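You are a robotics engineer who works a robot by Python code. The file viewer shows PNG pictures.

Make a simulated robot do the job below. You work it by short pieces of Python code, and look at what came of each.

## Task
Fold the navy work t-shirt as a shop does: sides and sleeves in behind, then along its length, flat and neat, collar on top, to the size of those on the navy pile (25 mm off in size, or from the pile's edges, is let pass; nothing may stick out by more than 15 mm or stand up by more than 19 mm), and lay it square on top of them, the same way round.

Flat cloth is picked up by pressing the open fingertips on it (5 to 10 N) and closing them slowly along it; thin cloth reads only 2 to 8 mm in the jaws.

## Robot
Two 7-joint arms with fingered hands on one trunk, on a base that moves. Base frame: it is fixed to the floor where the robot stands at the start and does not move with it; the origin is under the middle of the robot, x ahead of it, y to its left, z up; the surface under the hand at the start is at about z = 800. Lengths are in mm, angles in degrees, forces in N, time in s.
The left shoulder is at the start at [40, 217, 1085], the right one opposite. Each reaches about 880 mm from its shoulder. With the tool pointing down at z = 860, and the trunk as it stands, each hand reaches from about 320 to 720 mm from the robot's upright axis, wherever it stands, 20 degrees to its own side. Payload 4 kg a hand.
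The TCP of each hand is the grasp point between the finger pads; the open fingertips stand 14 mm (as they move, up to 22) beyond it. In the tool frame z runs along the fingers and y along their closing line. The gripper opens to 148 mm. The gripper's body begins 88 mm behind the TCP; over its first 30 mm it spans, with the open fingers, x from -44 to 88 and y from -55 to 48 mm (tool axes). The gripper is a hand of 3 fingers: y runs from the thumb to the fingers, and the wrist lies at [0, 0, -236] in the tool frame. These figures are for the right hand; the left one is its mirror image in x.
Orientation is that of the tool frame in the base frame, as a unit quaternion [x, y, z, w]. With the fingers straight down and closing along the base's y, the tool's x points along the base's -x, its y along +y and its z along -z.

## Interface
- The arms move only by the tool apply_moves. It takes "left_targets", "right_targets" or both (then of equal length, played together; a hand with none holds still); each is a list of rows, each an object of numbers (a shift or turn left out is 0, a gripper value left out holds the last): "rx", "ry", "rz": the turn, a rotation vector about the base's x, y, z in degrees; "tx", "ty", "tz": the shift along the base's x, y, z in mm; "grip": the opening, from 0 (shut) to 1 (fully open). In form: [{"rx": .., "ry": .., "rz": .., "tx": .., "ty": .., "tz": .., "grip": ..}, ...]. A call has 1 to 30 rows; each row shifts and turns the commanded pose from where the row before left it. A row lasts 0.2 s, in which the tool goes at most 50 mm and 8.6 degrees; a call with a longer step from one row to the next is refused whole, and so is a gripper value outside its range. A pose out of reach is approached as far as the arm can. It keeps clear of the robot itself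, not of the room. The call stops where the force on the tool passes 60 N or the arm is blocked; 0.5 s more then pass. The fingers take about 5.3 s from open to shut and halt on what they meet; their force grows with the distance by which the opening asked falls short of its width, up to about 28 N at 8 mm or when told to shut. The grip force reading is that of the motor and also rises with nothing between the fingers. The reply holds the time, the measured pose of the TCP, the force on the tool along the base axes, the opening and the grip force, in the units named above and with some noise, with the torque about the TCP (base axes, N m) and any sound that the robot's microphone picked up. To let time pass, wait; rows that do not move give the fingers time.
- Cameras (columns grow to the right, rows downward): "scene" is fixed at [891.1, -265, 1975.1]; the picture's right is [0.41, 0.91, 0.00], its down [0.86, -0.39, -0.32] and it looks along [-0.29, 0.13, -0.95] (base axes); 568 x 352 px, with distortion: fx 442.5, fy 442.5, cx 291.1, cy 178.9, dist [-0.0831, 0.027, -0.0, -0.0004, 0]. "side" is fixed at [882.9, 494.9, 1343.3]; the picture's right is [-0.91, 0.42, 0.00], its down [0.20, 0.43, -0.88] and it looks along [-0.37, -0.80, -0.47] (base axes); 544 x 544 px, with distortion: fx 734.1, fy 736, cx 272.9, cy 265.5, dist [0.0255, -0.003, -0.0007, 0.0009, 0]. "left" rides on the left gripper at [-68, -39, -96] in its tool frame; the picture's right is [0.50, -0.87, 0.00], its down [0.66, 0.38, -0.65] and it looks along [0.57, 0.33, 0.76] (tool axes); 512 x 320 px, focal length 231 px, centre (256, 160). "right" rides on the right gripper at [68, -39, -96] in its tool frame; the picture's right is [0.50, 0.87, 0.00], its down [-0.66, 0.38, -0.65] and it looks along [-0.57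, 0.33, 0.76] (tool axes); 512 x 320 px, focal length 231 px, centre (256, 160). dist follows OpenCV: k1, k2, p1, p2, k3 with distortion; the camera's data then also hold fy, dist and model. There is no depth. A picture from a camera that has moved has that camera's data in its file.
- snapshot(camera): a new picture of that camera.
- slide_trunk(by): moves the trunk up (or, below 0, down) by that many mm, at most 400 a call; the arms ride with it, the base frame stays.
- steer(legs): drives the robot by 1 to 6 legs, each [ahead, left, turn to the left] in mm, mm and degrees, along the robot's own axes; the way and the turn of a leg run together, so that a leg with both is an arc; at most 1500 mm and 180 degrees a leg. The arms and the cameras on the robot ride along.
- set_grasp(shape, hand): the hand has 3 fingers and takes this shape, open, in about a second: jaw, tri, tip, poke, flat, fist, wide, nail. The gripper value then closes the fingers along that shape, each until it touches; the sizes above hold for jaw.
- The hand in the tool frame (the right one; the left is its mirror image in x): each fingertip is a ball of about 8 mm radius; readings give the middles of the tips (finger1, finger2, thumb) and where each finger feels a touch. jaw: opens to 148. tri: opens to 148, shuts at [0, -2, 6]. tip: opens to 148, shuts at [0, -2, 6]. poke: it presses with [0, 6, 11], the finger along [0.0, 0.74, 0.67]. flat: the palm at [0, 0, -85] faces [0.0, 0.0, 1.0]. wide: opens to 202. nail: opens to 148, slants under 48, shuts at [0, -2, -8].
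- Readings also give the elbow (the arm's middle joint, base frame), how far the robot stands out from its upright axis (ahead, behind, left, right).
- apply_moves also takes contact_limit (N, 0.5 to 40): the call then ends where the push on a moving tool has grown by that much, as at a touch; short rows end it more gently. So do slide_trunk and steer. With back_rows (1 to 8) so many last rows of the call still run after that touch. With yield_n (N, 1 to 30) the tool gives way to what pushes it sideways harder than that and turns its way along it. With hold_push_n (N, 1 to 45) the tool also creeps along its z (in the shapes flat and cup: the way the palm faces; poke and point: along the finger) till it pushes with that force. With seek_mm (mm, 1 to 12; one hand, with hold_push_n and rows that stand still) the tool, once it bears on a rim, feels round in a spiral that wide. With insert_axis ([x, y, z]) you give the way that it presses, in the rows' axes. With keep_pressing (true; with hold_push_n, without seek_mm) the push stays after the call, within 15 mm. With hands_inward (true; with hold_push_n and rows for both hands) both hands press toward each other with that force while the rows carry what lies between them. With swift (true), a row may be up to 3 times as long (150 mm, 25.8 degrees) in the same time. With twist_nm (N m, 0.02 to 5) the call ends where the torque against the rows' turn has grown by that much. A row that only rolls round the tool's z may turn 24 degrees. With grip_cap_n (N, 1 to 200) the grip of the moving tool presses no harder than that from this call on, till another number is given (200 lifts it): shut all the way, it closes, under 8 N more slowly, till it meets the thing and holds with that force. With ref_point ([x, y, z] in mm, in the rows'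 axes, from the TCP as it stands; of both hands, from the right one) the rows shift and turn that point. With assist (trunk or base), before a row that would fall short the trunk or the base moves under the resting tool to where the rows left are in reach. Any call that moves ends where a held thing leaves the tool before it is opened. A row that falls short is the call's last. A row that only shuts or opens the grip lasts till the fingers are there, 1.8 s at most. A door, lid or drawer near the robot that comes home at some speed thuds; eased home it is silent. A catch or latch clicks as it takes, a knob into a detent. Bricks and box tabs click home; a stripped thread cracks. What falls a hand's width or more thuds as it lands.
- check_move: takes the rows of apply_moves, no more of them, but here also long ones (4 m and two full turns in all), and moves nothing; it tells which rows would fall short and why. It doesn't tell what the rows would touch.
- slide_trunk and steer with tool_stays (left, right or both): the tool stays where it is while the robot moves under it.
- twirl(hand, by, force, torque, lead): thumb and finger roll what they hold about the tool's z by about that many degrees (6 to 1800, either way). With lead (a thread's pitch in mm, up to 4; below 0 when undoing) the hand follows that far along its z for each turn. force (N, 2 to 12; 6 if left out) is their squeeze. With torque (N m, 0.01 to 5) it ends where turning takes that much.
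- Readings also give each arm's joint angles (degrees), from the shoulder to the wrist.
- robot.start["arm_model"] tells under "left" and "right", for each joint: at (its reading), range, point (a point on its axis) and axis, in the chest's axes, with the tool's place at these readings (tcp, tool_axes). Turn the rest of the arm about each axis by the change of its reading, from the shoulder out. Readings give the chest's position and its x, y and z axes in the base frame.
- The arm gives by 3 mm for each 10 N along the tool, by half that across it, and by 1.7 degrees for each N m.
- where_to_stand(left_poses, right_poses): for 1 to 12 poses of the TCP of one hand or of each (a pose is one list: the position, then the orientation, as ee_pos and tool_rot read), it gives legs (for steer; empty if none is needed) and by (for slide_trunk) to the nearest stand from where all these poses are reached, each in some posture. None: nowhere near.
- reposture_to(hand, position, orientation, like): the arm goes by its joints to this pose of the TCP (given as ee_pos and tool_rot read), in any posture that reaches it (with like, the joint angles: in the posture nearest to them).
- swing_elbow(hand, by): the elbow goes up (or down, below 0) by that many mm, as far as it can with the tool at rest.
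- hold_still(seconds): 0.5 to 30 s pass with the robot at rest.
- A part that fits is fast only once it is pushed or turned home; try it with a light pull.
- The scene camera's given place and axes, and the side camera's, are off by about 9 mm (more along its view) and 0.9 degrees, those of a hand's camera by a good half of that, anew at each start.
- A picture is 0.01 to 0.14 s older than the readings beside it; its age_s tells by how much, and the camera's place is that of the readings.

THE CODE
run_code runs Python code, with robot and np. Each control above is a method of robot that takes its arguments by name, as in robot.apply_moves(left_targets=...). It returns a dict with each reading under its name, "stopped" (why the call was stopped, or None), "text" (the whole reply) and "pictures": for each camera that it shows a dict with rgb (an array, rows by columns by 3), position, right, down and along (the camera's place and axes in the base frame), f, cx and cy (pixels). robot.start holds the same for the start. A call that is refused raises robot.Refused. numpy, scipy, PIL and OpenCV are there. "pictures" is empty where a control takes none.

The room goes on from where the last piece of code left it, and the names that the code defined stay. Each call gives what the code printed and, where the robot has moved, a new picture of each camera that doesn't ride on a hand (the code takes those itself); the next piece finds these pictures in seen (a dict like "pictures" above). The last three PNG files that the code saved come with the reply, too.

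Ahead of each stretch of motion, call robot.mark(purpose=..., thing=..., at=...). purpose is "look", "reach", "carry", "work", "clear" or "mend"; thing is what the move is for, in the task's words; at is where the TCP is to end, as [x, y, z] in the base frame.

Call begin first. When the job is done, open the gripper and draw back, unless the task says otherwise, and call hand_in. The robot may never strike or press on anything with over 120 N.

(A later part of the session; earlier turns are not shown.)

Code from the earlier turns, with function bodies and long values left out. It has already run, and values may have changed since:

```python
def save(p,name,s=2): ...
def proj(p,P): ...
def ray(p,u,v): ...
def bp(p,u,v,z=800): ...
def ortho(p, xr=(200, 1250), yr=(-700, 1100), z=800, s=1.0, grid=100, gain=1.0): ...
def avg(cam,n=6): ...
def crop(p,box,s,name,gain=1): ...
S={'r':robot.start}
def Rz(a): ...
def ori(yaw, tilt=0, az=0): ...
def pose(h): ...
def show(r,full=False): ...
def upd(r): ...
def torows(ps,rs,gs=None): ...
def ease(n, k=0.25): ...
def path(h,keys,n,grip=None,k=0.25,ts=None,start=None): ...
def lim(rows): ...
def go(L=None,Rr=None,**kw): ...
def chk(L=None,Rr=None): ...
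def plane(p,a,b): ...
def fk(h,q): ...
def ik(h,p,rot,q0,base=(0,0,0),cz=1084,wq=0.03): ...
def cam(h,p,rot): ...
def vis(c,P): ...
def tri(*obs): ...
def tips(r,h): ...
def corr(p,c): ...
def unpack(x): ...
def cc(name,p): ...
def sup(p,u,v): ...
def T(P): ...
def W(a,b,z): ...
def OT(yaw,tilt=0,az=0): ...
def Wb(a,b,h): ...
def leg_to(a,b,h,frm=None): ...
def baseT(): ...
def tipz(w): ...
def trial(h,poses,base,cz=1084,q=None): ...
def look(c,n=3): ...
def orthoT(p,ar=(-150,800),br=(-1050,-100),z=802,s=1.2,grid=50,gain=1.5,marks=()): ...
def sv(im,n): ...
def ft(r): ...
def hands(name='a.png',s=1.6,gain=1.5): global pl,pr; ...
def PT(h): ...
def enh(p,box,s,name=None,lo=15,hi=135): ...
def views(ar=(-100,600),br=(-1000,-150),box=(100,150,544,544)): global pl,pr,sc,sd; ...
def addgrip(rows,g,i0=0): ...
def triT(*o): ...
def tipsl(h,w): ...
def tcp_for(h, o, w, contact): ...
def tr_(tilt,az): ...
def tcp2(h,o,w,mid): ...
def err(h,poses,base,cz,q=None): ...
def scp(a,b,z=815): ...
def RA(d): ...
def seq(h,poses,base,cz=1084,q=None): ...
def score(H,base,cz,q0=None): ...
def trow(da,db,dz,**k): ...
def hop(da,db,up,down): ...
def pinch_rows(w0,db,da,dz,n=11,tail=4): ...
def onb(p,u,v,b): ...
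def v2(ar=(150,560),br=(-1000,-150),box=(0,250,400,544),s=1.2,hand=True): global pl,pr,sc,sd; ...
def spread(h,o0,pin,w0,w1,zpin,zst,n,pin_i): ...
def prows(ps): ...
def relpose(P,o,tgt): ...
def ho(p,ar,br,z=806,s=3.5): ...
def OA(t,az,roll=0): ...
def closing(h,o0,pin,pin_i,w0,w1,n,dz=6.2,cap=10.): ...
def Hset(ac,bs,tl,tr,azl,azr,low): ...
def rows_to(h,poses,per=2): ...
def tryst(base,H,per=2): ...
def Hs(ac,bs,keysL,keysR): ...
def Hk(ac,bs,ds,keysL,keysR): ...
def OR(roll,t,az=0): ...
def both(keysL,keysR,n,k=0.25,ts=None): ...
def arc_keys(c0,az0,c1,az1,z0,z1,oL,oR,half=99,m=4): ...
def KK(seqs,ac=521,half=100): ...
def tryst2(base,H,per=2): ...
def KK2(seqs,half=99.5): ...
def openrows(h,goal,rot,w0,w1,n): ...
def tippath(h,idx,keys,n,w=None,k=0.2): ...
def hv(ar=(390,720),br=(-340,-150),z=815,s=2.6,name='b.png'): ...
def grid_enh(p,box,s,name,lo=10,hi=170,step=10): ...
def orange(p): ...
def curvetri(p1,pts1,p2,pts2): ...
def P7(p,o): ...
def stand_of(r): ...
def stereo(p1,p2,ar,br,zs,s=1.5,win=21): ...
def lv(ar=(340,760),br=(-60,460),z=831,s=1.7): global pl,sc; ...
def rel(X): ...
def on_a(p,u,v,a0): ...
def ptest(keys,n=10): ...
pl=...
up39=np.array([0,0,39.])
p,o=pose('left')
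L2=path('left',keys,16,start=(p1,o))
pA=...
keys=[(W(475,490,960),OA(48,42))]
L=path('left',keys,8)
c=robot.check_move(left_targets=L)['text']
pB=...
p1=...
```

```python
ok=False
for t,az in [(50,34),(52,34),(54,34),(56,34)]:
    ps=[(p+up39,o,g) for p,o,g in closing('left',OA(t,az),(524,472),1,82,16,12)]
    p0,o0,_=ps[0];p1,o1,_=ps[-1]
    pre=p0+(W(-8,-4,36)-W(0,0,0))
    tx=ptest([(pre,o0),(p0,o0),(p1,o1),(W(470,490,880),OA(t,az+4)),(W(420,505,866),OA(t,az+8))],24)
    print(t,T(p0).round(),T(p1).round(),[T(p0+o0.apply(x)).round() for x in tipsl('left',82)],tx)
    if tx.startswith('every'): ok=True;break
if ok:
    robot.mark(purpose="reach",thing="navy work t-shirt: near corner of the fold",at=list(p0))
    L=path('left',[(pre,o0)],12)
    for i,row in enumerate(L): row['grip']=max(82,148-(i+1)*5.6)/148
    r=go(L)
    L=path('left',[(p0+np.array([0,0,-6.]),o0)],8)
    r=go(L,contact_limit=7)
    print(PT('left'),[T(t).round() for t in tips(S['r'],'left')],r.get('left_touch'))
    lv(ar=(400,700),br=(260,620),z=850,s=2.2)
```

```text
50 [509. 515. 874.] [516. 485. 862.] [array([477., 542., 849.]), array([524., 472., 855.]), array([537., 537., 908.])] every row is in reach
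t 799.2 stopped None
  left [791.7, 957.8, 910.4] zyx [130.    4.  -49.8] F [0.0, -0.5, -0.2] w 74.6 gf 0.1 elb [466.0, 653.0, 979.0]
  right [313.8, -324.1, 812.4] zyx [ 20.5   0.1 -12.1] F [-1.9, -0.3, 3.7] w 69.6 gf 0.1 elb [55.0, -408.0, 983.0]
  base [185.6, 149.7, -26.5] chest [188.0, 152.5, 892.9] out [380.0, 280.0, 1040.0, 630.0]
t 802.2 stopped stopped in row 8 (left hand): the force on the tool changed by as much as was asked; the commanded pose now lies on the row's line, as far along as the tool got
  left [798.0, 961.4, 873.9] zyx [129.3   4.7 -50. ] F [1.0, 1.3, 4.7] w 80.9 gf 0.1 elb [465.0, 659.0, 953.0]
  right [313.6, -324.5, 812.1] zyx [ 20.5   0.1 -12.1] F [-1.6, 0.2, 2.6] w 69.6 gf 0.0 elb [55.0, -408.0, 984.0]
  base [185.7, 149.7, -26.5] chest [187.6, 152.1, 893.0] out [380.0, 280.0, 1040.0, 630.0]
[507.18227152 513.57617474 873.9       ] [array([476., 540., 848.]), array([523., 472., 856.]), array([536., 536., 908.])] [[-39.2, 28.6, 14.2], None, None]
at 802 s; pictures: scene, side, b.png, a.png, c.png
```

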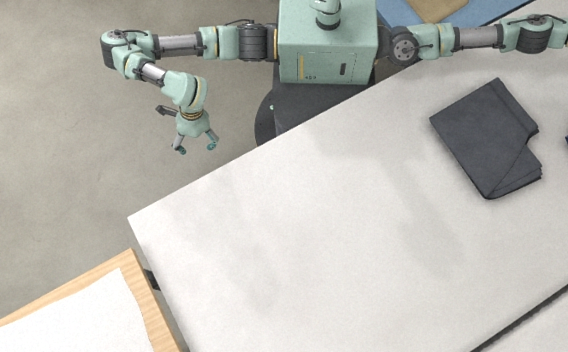

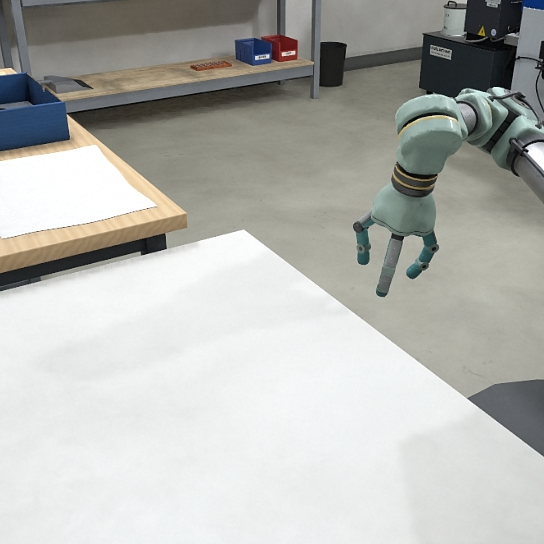

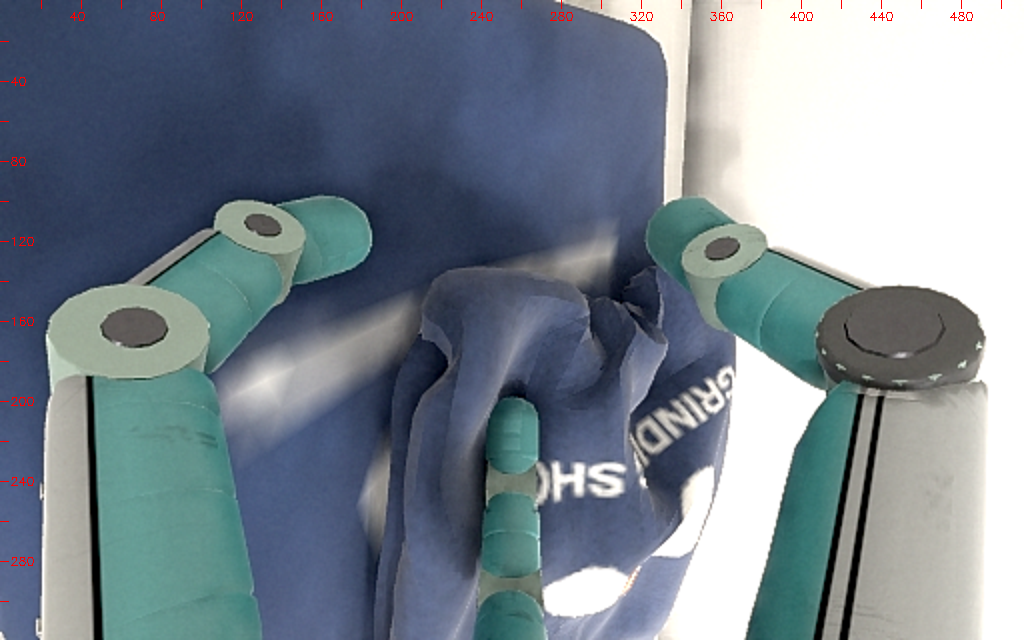

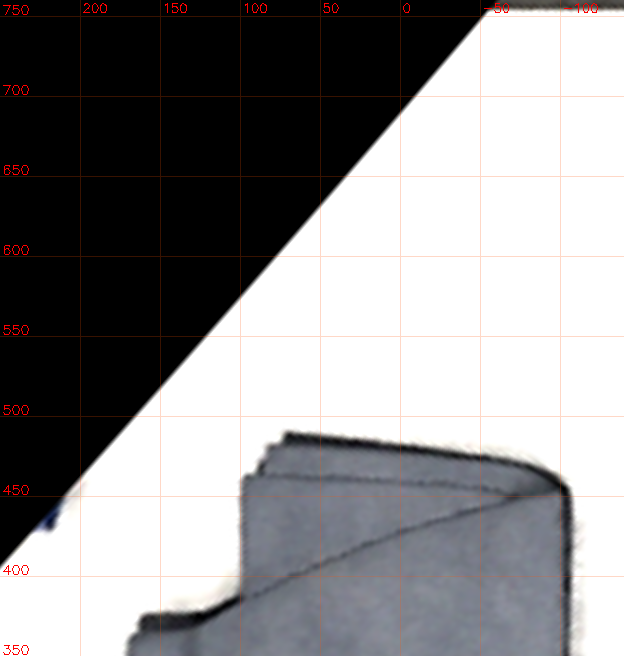

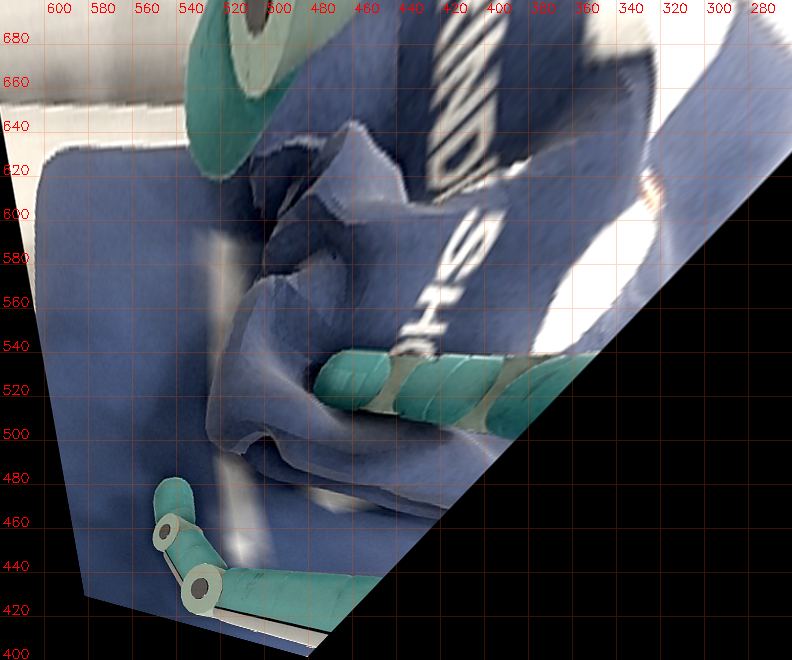

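```python
robot.mark(purpose="work",thing="navy work t-shirt: pinch the near corner of the fold",at=list(ps[-1][0]))
L=prows(ps)+[dict(grip=0.05),dict(grip=0.0),dict(grip=0.0)]
r=go(L,hold_push_n=7)
print(PT('left'),[T(t).round() for t in tips(S['r'],'left')],r.get('left_touch'),r['left_fingertips'])
lv(ar=(400,700),br=(260,620),z=850,s=2.2)
```

```text
t 806.7 stopped None
  left [814.5, 938.3, 855.4] zyx [129.6  10.  -50.4] F [-3.7, 0.9, 6.1] w 22.1 gf 28.1 elb [450.0, 667.0, 939.0]
  right [313.2, -324.8, 812.0] zyx [ 20.5   0.1 -12.1] F [-2.1, 0.5, 3.8] w 69.6 gf 0.1 elb [55.0, -408.0, 984.0]
  base [185.6, 149.7, -26.5] chest [186.9, 151.8, 893.0] out [380.0, 280.0, 1000.0, 630.0]
[521.36111648 488.98307905 855.4       ] [array([514., 496., 851.]), array([527., 483., 855.]), array([528., 496., 864.])] [[-28.1, 19.8, -3.9], None, None] [[-10.6, 2.8, 0.1], [8.1, 0.7, 1.8], [-0.4, -12.7, 1.4]]
at 807 s; pictures: scene, side, b.png, a.png, c.png
```

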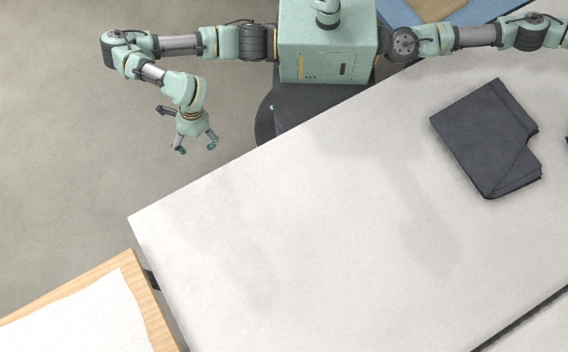

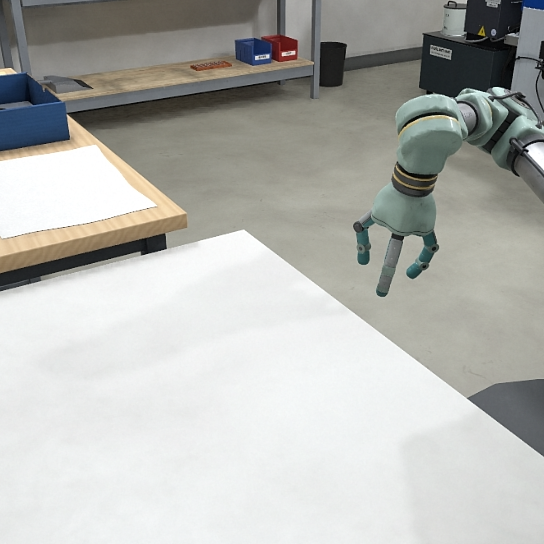

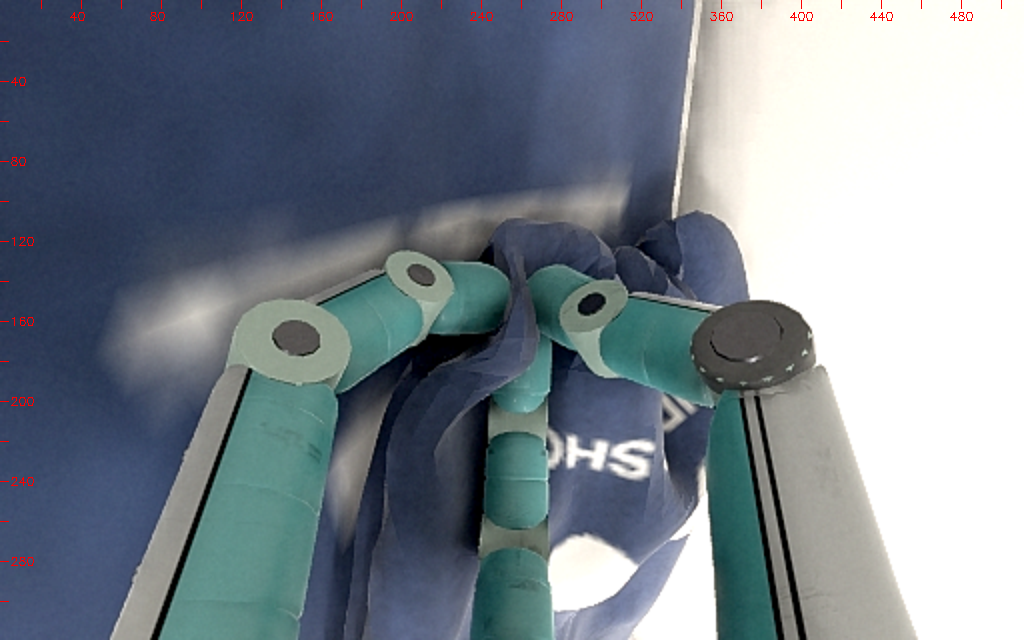

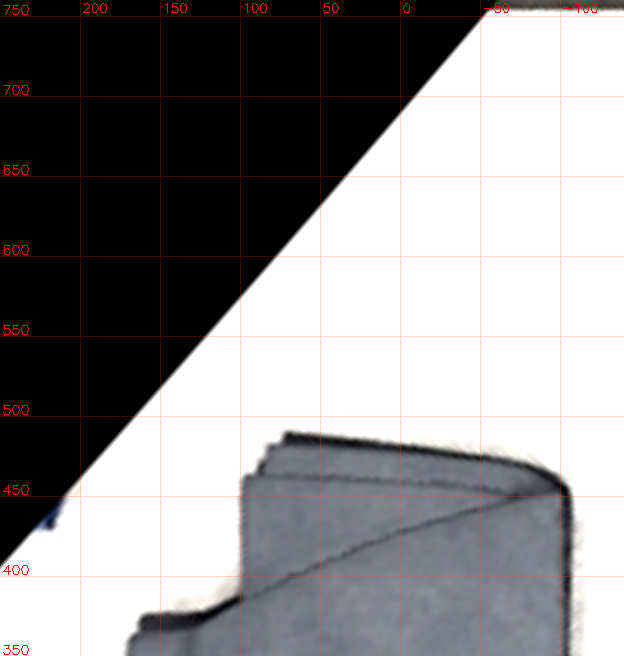

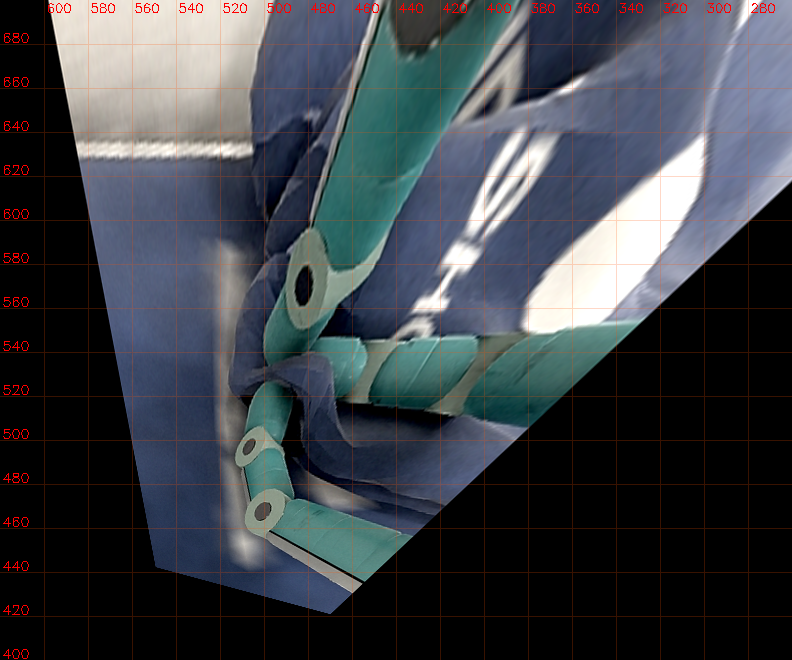

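```python
keys=[(W(508,500,882),OA(50,36)),(W(425,522,880),OA(48,40))]
L=path('left',keys,18,grip=0.0)
c=robot.check_move(left_targets=L)['text'];print(c[:100])
if c.startswith('every'):
    robot.mark(purpose="mend",thing="navy work t-shirt: draw the near corner out to the pile's edge",at=list(keys[-1][0]))
    r=go(L)
    print(PT('left'),r['left_fingertips'])
    lv(ar=(360,740),br=(240,620),z=852,s=2.0)
```

```text
every row is in reach
left fingertips at the last pose, as now bent (base frame): [[710.0, 968.0, 87
t 810.8 stopped None
  left [717.9, 961.5, 875.7] zyx [ 1.353e+02  1.000e-01 -4.760e+01] F [1.6, -0.9, -0.5] w 21.4 gf 28.3 elb [370.0, 683.0, 972.0]
  right [313.8, -324.1, 812.3] zyx [ 20.5   0.1 -12.1] F [-1.3, 0.0, 3.5] w 69.6 gf 0.0 elb [55.0, -408.0, 984.0]
  base [185.6, 149.7, -26.5] chest [187.7, 152.5, 892.9] out [380.0, 280.0, 980.0, 630.0]
[427.47054015 521.45398412 875.7       ] [[-10.0, 2.7, 1.1], [8.8, 0.3, 0.7], [0.2, -12.9, 2.1]]
at 811 s; pictures: scene, side, b.png, a.png, c.png
```

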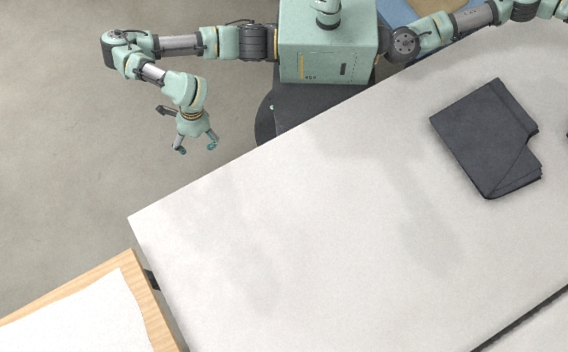

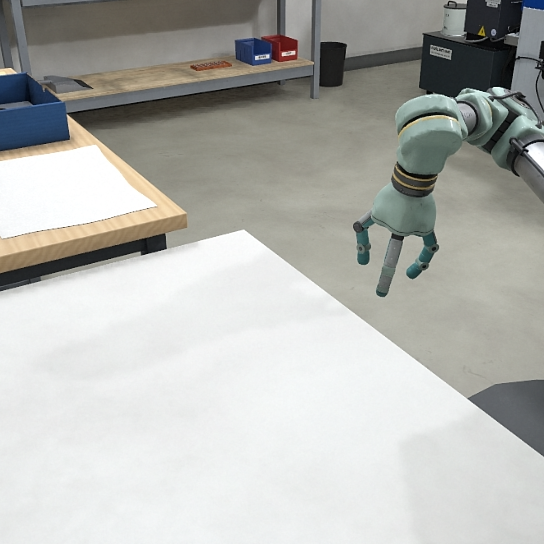

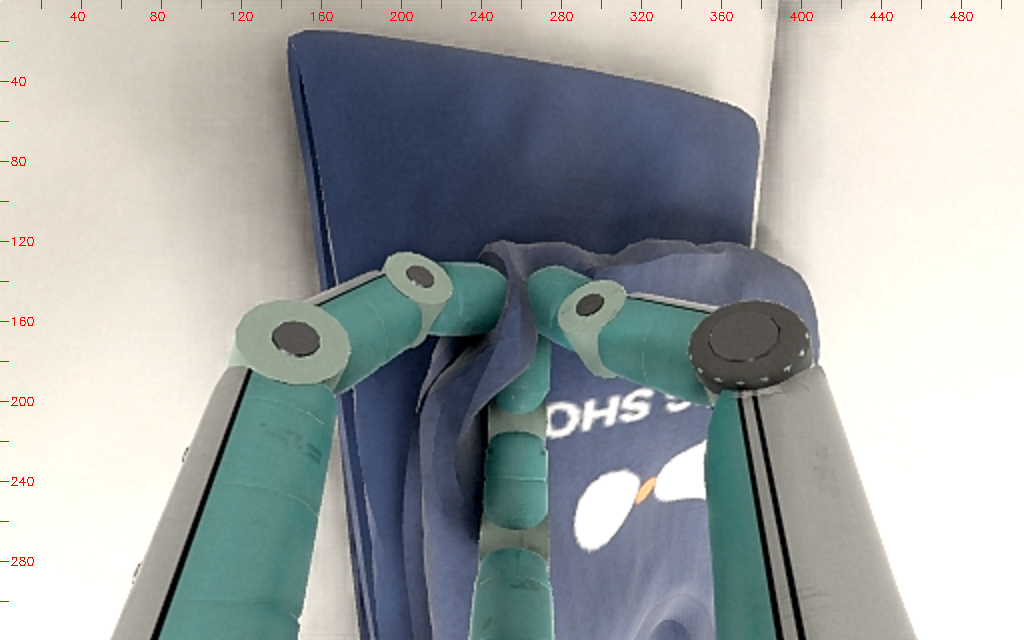

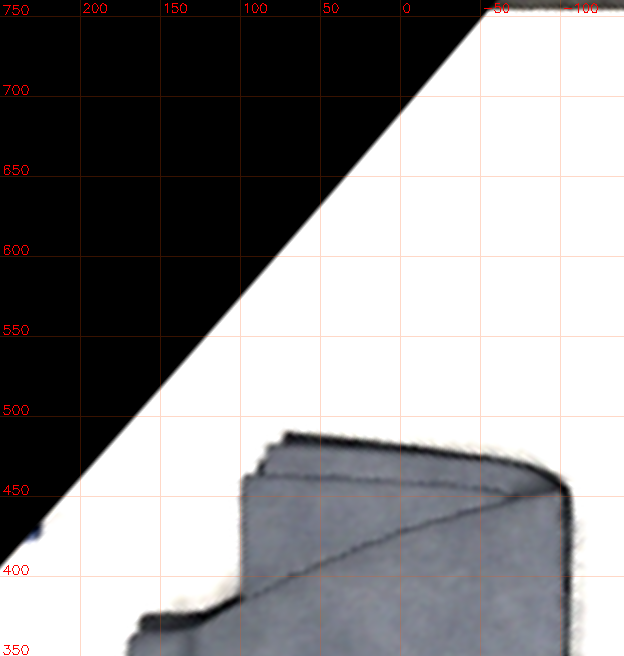

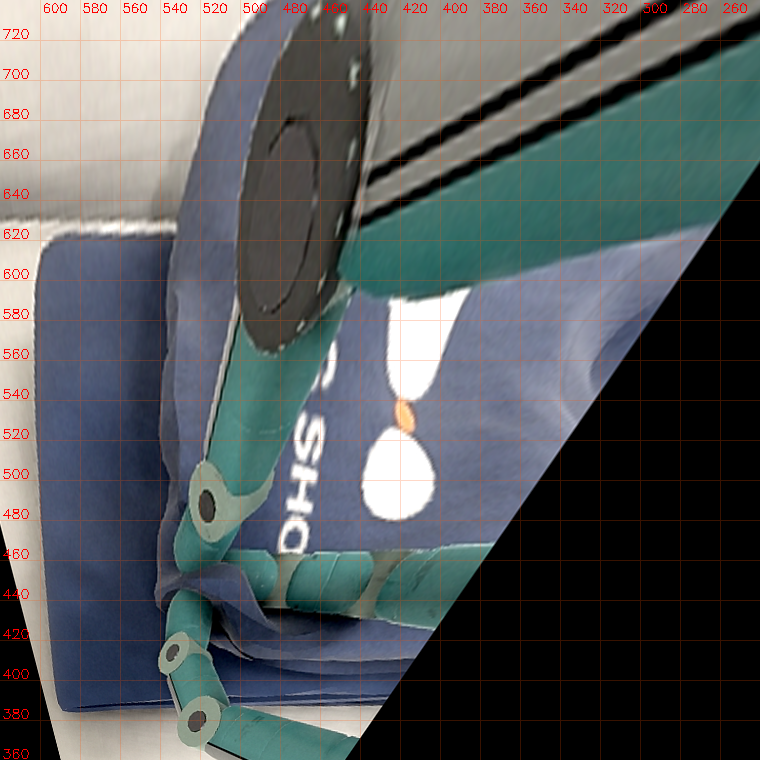

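```python
keys=[(W(402,530,866),OA(48,41))]
L=path('left',keys,7,grip=0.0)
c=robot.check_move(left_targets=L)['text'];print(c[:100])
if c.startswith('every'):
    robot.mark(purpose="mend",thing="navy work t-shirt: draw the near corner out to the pile's edge",at=list(keys[-1][0]))
    r=go(L)
    print(PT('left'),r['left_fingertips'])
    lv(ar=(360,740),br=(240,620),z=852,s=2.0)
```

```text
every row is in reach
left fingertips at the last pose, as now bent (base frame): [[683.0, 973.0, 86
t 812.6 stopped None
  left [691.7, 967.5, 866.0] zyx [ 1.365e+02 -1.000e-01 -4.790e+01] F [2.7, -1.0, 0.5] w 21.4 gf 27.6 elb [344.0, 687.0, 965.0]
  right [313.7, -324.2, 812.3] zyx [ 20.5   0.1 -12.1] F [-1.3, 0.4, 3.6] w 69.6 gf 0.1 elb [55.0, -408.0, 983.0]
  base [185.7, 149.7, -26.5] chest [187.6, 152.4, 892.7] out [380.0, 280.0, 980.0, 630.0]
[401.97700593 529.96983481 866.        ] [[-9.4, 3.1, 2.3], [8.8, 0.3, 0.7], [0.2, -12.9, 2.1]]
at 813 s; pictures: scene, side, b.png, a.png, c.png
```

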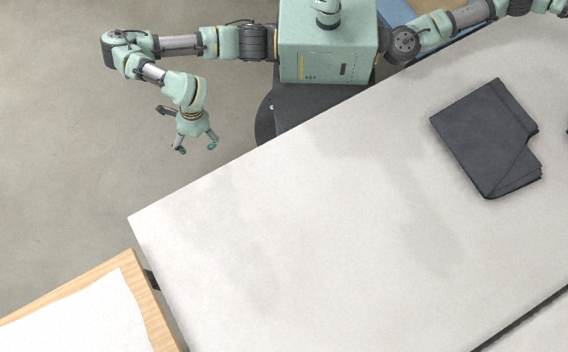

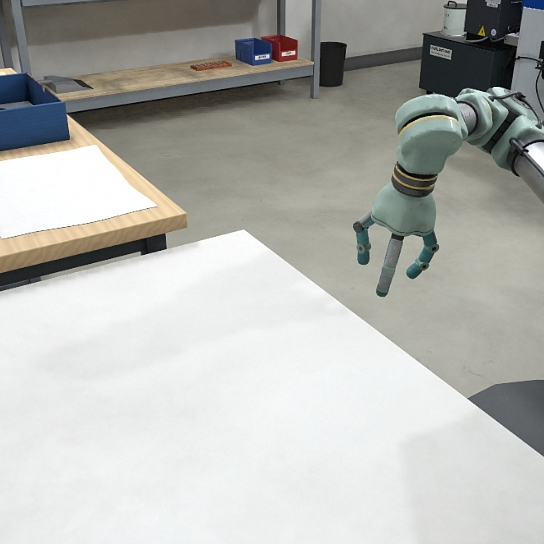

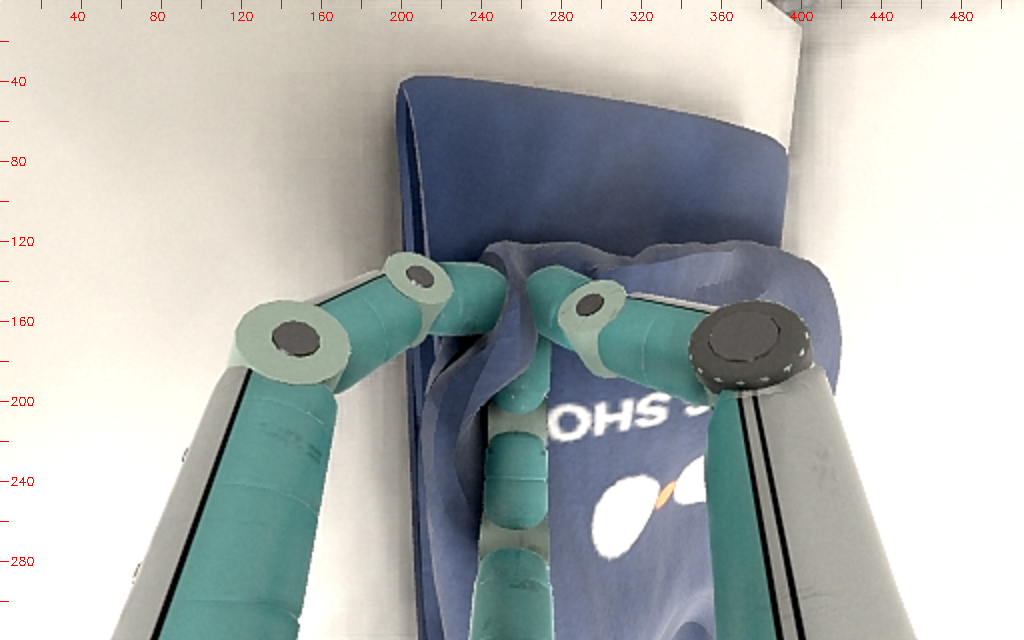

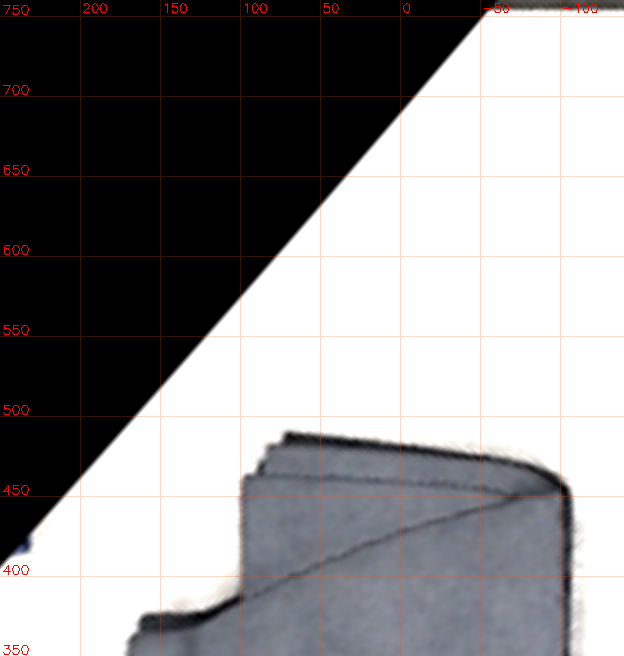

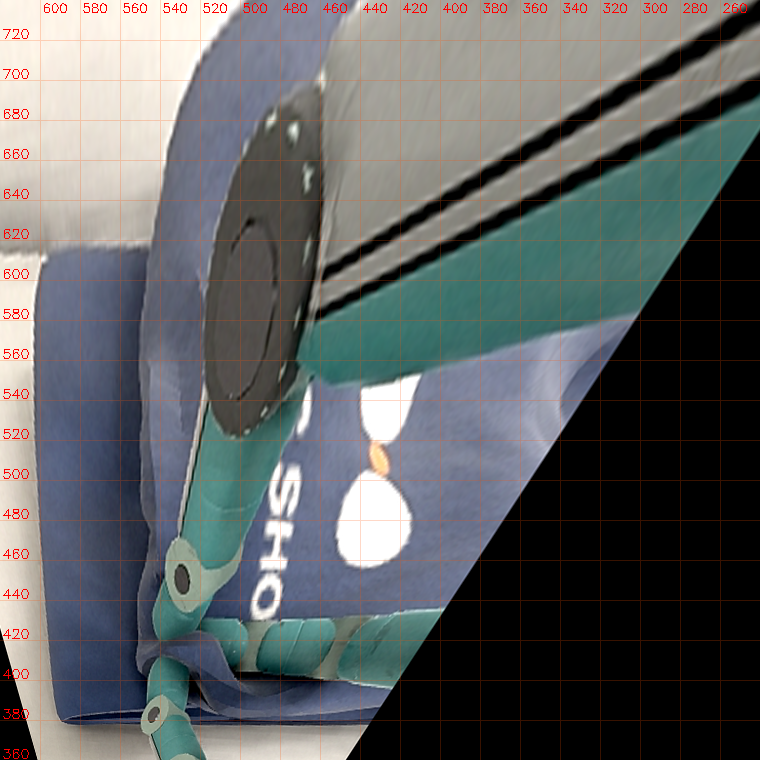

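```python
pC=pl
robot.mark(purpose="clear",thing="navy work t-shirt",at=list(W(430,510,965)))
L=[trow(0.0,0.0,2.2,grip=(21.4+(62-21.4)*(i+1)/7)/148) for i in range(7)]
p,o=pose('left');p1=p+sum(np.array([x['tx'],x['ty'],x['tz']]) for x in L)
keys=[(W(404,528,925),OA(50,41)),(W(480,500,972),OA(52,42))]
L2=path('left',keys,15,start=(p1,o))
for i,row in enumerate(L2): row['grip']=min(1.0,(62+(i+1)*5.9)/148)
c=robot.check_move(left_targets=L+L2)['text'];print(c[:200])
if c.startswith('every'):
    r=go(L+L2)
    lv(ar=(340,760),br=(140,660),z=855,s=1.7)
    pA=pl
```

```text
every row is in reach
left fingertips at the last pose, as now bent (base frame): [[764.0, 952.0, 968.0], [778.0, 939.0, 971.0], [778.0, 952.0, 980.0]]
t 817.6 stopped None
  left [771.8, 945.4, 971.5] zyx [ 1.38e+02  1.00e-01 -5.20e+01] F [-0.3, -0.2, -0.3] w 147.2 gf 0.0 elb [434.0, 651.0, 1023.0]
  right [313.8, -324.1, 812.4] zyx [ 20.5   0.1 -12.1] F [-1.2, 0.3, 3.1] w 69.6 gf 0.1 elb [55.0, -408.0, 983.0]
  base [185.6, 149.7, -26.5] chest [187.9, 152.4, 892.7] out [380.0, 280.0, 1040.0, 630.0]
at 818 s; pictures: scene, side, b.png, a.png, c.png
```

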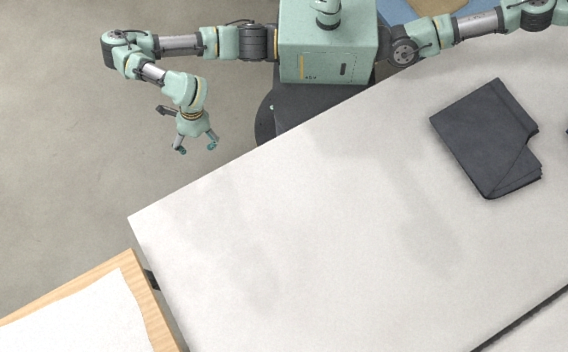

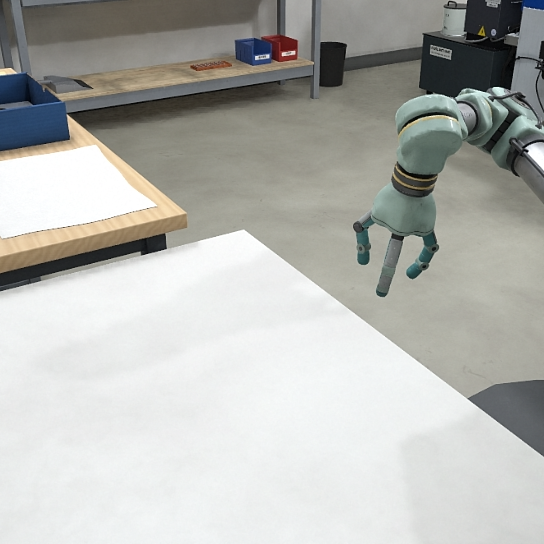

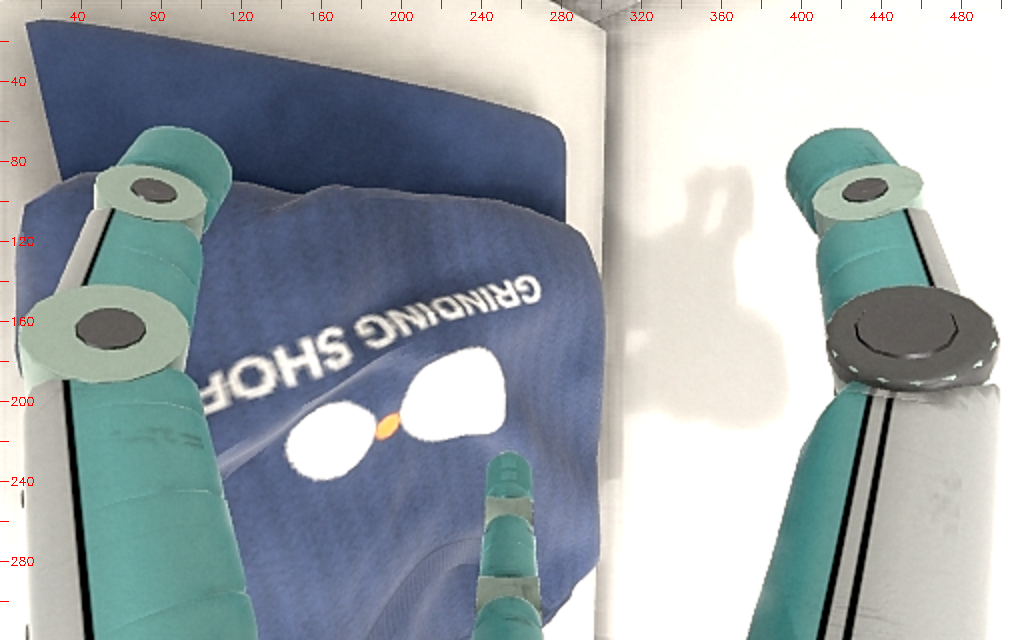

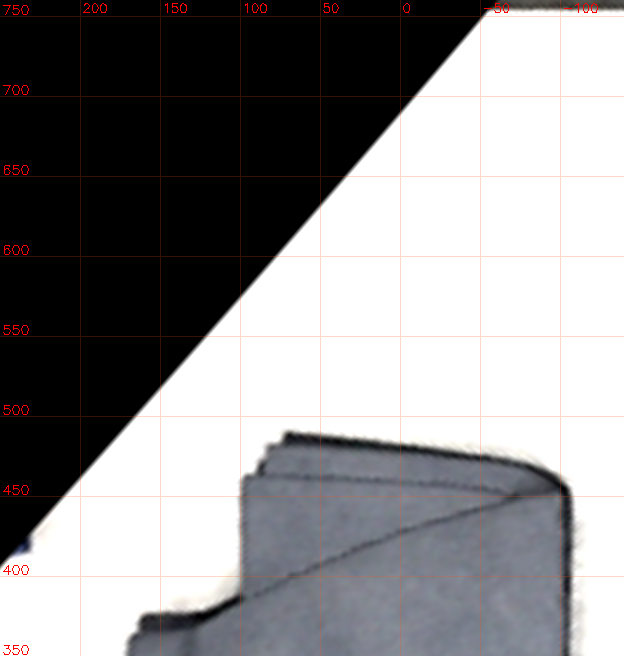

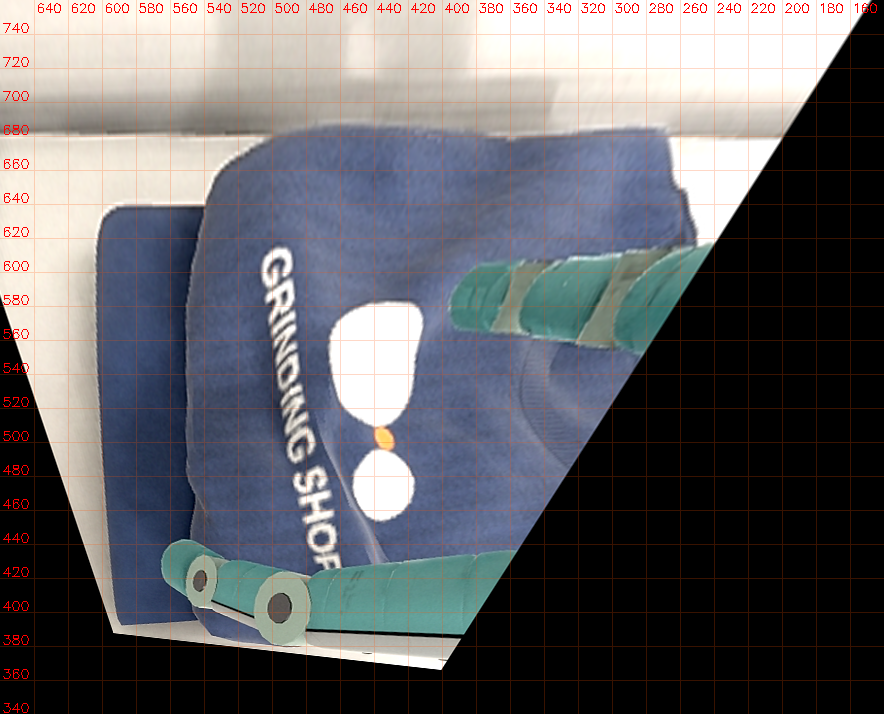

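```python
keys=[(W(570,505,955),OA(70,40))]
L=path('left',keys,9)
c=robot.check_move(left_targets=L)['text'];print(c[:200])
if c.startswith('every'):
    robot.mark(purpose="reach",thing="navy work t-shirt: far wing, to pat it down",at=list(keys[-1][0]))
    r=go(L)
    lv(ar=(340,760),br=(140,660),z=855,s=1.7)
    pB=pl
    print(T(pA['position']),T(pB['position']))
    zs=np.arange(826,920,2.)
    Z,C=stereo(pA,pB,(500,700),(340,580),zs,s=2,win=31)
    print('b    ',[580-j*20 for j in range(12)])
    for i in range(0,400,20):
        print(700-i/2,[ (int(Z[i,j]) if C[i,j]>0.85 else 0) for j in range(0,480,40)])
```

```text
every row is in reach
left fingertips at the last pose, as now bent (base frame): [[804.0, 1003.0, 915.0], [906.0, 903.0, 915.0], [884.0, 982.0, 1031.0]]
t 820.1 stopped None
  left [861.4, 959.2, 955.6] zyx [135.5   0.  -70.2] F [-1.4, 0.2, 0.0] w 147.2 gf 0.1 elb [479.0, 649.0, 968.0]
  right [313.8, -324.1, 812.3] zyx [ 20.5   0.1 -12.1] F [-1.6, 0.1, 3.2] w 69.6 gf 0.0 elb [54.0, -408.0, 984.0]
  base [185.6, 149.7, -26.5] chest [188.2, 152.4, 893.4] out [380.0, 280.0, 1070.0, 630.0]
[ 395.83391475  519.50561691 1060.99766196] [ 467.73624435  511.6379653  1025.31466625]
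b     [580, 560, 540, 520, 500, 480, 460, 440, 420, 400, 380, 360]
700.0 [862, 862, 864, 862, 0, 0, 0, 0, 0, 918, 0, 868]
690.0 [864, 864, 866, 866, 864, 868, 0, 0, 0, 918, 870, 0]
680.0 [872, 872, 828, 872, 874, 876, 0, 0, 0, 886, 876, 0]
670.0 [832, 832, 832, 878, 880, 882, 884, 0, 0, 878, 882, 888]
660.0 [834, 834, 848, 862, 888, 868, 890, 868, 906, 0, 0, 0]
650.0 [892, 894, 858, 866, 894, 896, 878, 0, 912, 0, 0, 900]
640.0 [900, 902, 866, 872, 902, 902, 886, 0, 914, 902, 0, 0]
630.0 [910, 908, 854, 908, 908, 908, 0, 910, 0, 0, 914, 0]
620.0 [918, 914, 862, 914, 914, 914, 0, 916, 0, 0, 0, 0]
610.0 [0, 0, 868, 0, 0, 0, 0, 0, 0, 916, 0, 0]
600.0 [0, 0, 872, 0, 0, 0, 0, 0, 0, 0, 0, 0]
590.0 [0, 0, 878, 0, 880, 0, 0, 0, 0, 876, 0, 0]
580.0 [0, 0, 888, 0, 880, 0, 0, 864, 0, 0, 0, 0]
570.0 [912, 0, 896, 0, 878, 0, 870, 870, 872, 0, 0, 0]
560.0 [916, 0, 0, 0, 876, 0, 872, 872, 860, 826, 0, 0]
550.0 [0, 0, 0, 0, 874, 0, 874, 878, 856, 0, 0, 0]
540.0 [0, 0, 0, 0, 874, 882, 862, 0, 860, 0, 0, 0]
530.0 [0, 0, 0, 0, 878, 886, 892, 0, 836, 0, 0, 0]
520.0 [0, 0, 0, 0, 0, 908, 0, 0, 840, 0, 0, 0]
510.0 [0, 0, 0, 0, 0, 0, 0, 0, 0, 0, 0, 0]
at 820 s; pictures: scene, side, b.png, a.png, c.png
```

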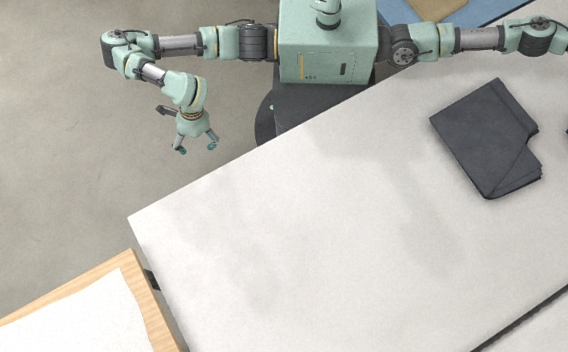

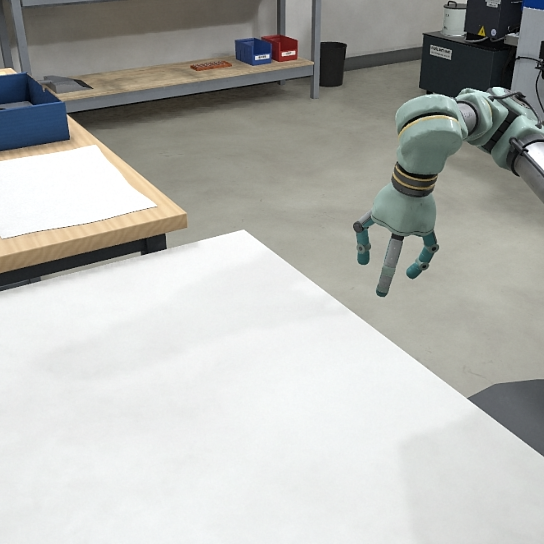

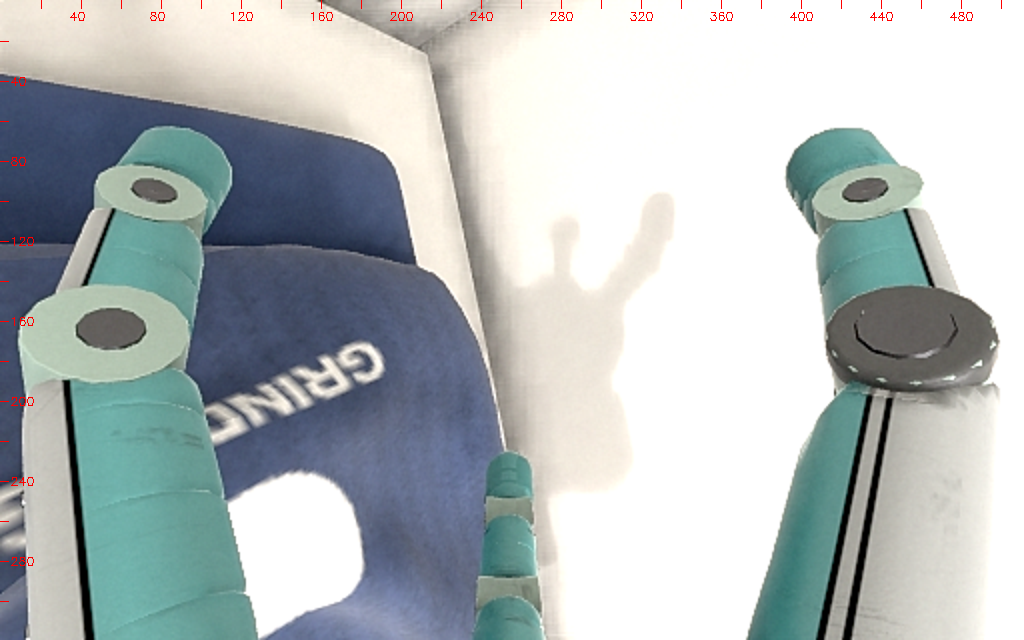

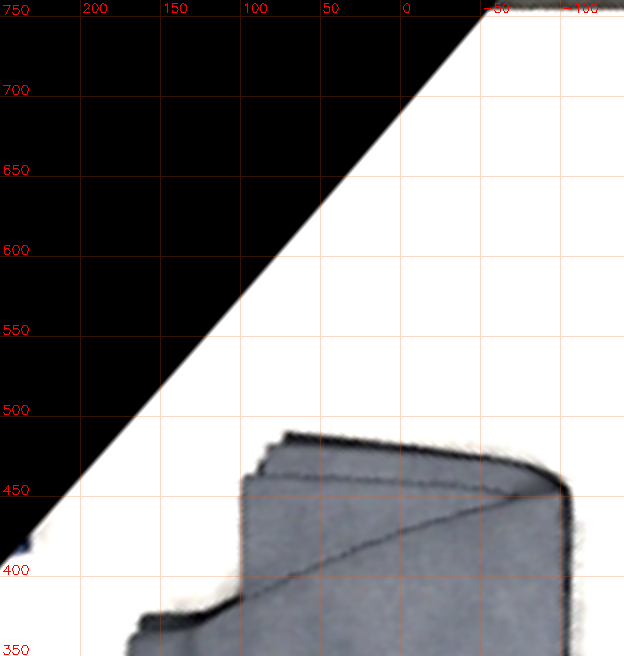

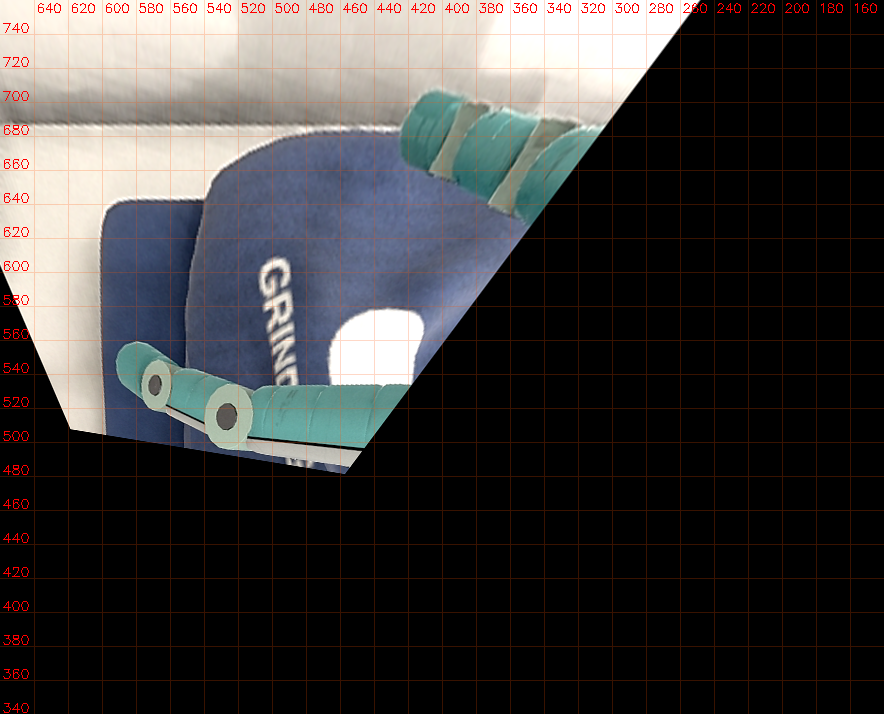

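```python
def tcp_tip(o,w,idx,abz): return W(*abz)-o.apply(tipsl('left',w)[idx])
for (a,b) in [(622,497),(630,505),(635,512)]:
  for t,az in [(76,40),(80,44),(84,48),(80,52)]:
    o=OA(t,az);pp=tcp_tip(o,148,1,(a,b,853));pu=tcp_tip(o,148,1,(a-2,b-2,898))
    print((a,b,t,az),T(pp).round(),T(pp+o.apply(tipsl('left',148)[0])).round(),ptest([(pu,o),(pp,o)],10)[:110])
```

```text
(622, 497, 76, 40) [579. 554. 894.] [531. 606. 853.] left hand would fall short: row 4 (row 4: the arm is stretched; short by 6.0 mm and 1.0 degrees; another postu
(622, 497, 80, 44) [574. 549. 894.] [523. 599. 853.] every row is in reach
(622, 497, 84, 48) [568. 543. 894.] [516. 592. 853.] every row is in reach
(622, 497, 80, 52) [567. 542. 894.] [510. 584. 853.] every row is in reach
(630, 505, 76, 40) [587. 562. 894.] [539. 614. 853.] left hand would fall short: row 3, 4, 5 (row 3: the arm is stretched; short by 6.0 mm and 0.0 degrees; no clea
(630, 505, 80, 44) [582. 557. 894.] [531. 607. 853.] every row is in reach
(630, 505, 84, 48) [576. 551. 894.] [524. 600. 853.] every row is in reach
(630, 505, 80, 52) [575. 550. 894.] [518. 592. 853.] every row is in reach
(635, 512, 76, 40) [592. 569. 894.] [544. 621. 853.] left hand would fall short: row 3, 4, 5 (row 3: the arm is stretched; short by 13.0 mm and 1.0 degrees; no cle
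(635, 512, 80, 44) [587. 564. 894.] [536. 614. 853.] left hand would fall short: row 4 (row 4: the arm is stretched; short by 13.0 mm and 2.0 degrees; no clear pos
(635, 512, 84, 48) [581. 558. 894.] [529. 607. 853.] every row is in reach
(635, 512, 80, 52) [580. 557. 894.] [523. 599. 853.] every row is in reach
at 820 s; pictures: scene, side
```

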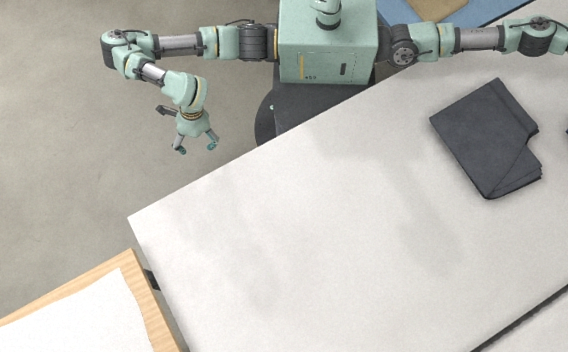

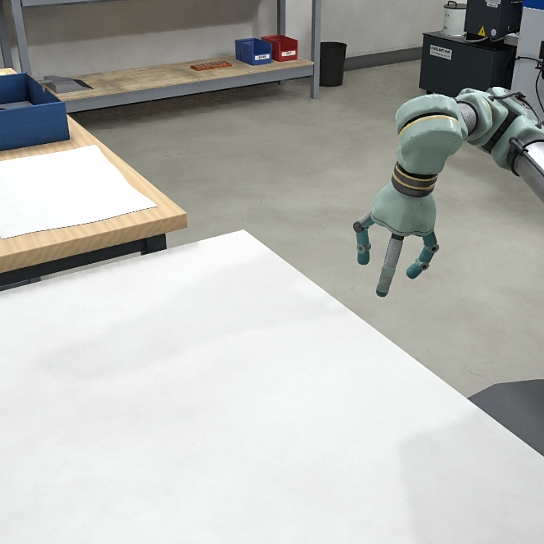

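```python
o=OA(82,46);pp=tcp_tip(o,148,1,(630,505,850));pu=tcp_tip(o,148,1,(628,503,893))
robot.mark(purpose="work",thing="navy work t-shirt: press the far wing flat",at=list(pp))
L=path('left',[(pu,o)],6);L2=path('left',[(pp,o)],9,start=(pu,o))
c=robot.check_move(left_targets=L+L2)['text'];print(c[:100])
if c.startswith('every'):
    r=go(L);r=go(L2,contact_limit=8)
    print(PT('left'),[T(t).round() for t in tips(S['r'],'left')],r.get('left_touch'),r['left_wrist_torque'])
    lv(ar=(460,740),br=(340,660),z=852,s=2.5)
```

```text
every row is in reach
left fingertips at the last pose, as now bent (base frame): [[809.0, 1052.0, 8
t 822.0 stopped None
  left [863.8, 1006.0, 934.2] zyx [141.6  -0.3 -81.6] F [-1.8, 0.1, 0.3] w 147.2 gf 0.1 elb [510.0, 637.0, 940.0]
  right [313.8, -324.1, 812.3] zyx [ 20.5   0.1 -12.1] F [-1.2, 0.9, 3.5] w 69.6 gf 0.0 elb [54.0, -408.0, 984.0]
  base [185.6, 149.7, -26.5] chest [188.3, 152.4, 893.4] out [380.0, 280.0, 1090.0, 630.0]
t 824.8 stopped None
  left [864.8, 1007.2, 894.4] zyx [141.5   0.4 -81.7] F [-1.2, 0.2, 5.7] w 147.2 gf 0.1 elb [509.0, 641.0, 915.0]
  right [313.4, -324.7, 812.0] zyx [ 20.5   0.1 -12.1] F [-1.5, 0.2, 3.0] w 69.6 gf 0.1 elb [55.0, -408.0, 984.0]
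  base [185.6, 149.7, -26.5] chest [187.4, 151.7, 893.5] out [380.0, 280.0, 1090.0, 630.0]
[578.11407735 552.6729639  894.4       ] [array([527., 602., 853.]), array([630., 504., 856.]), array([590., 565., 975.])] None [-0.24, -0.25, -0.05]
at 825 s; pictures: scene, side, b.png, a.png, c.png
```

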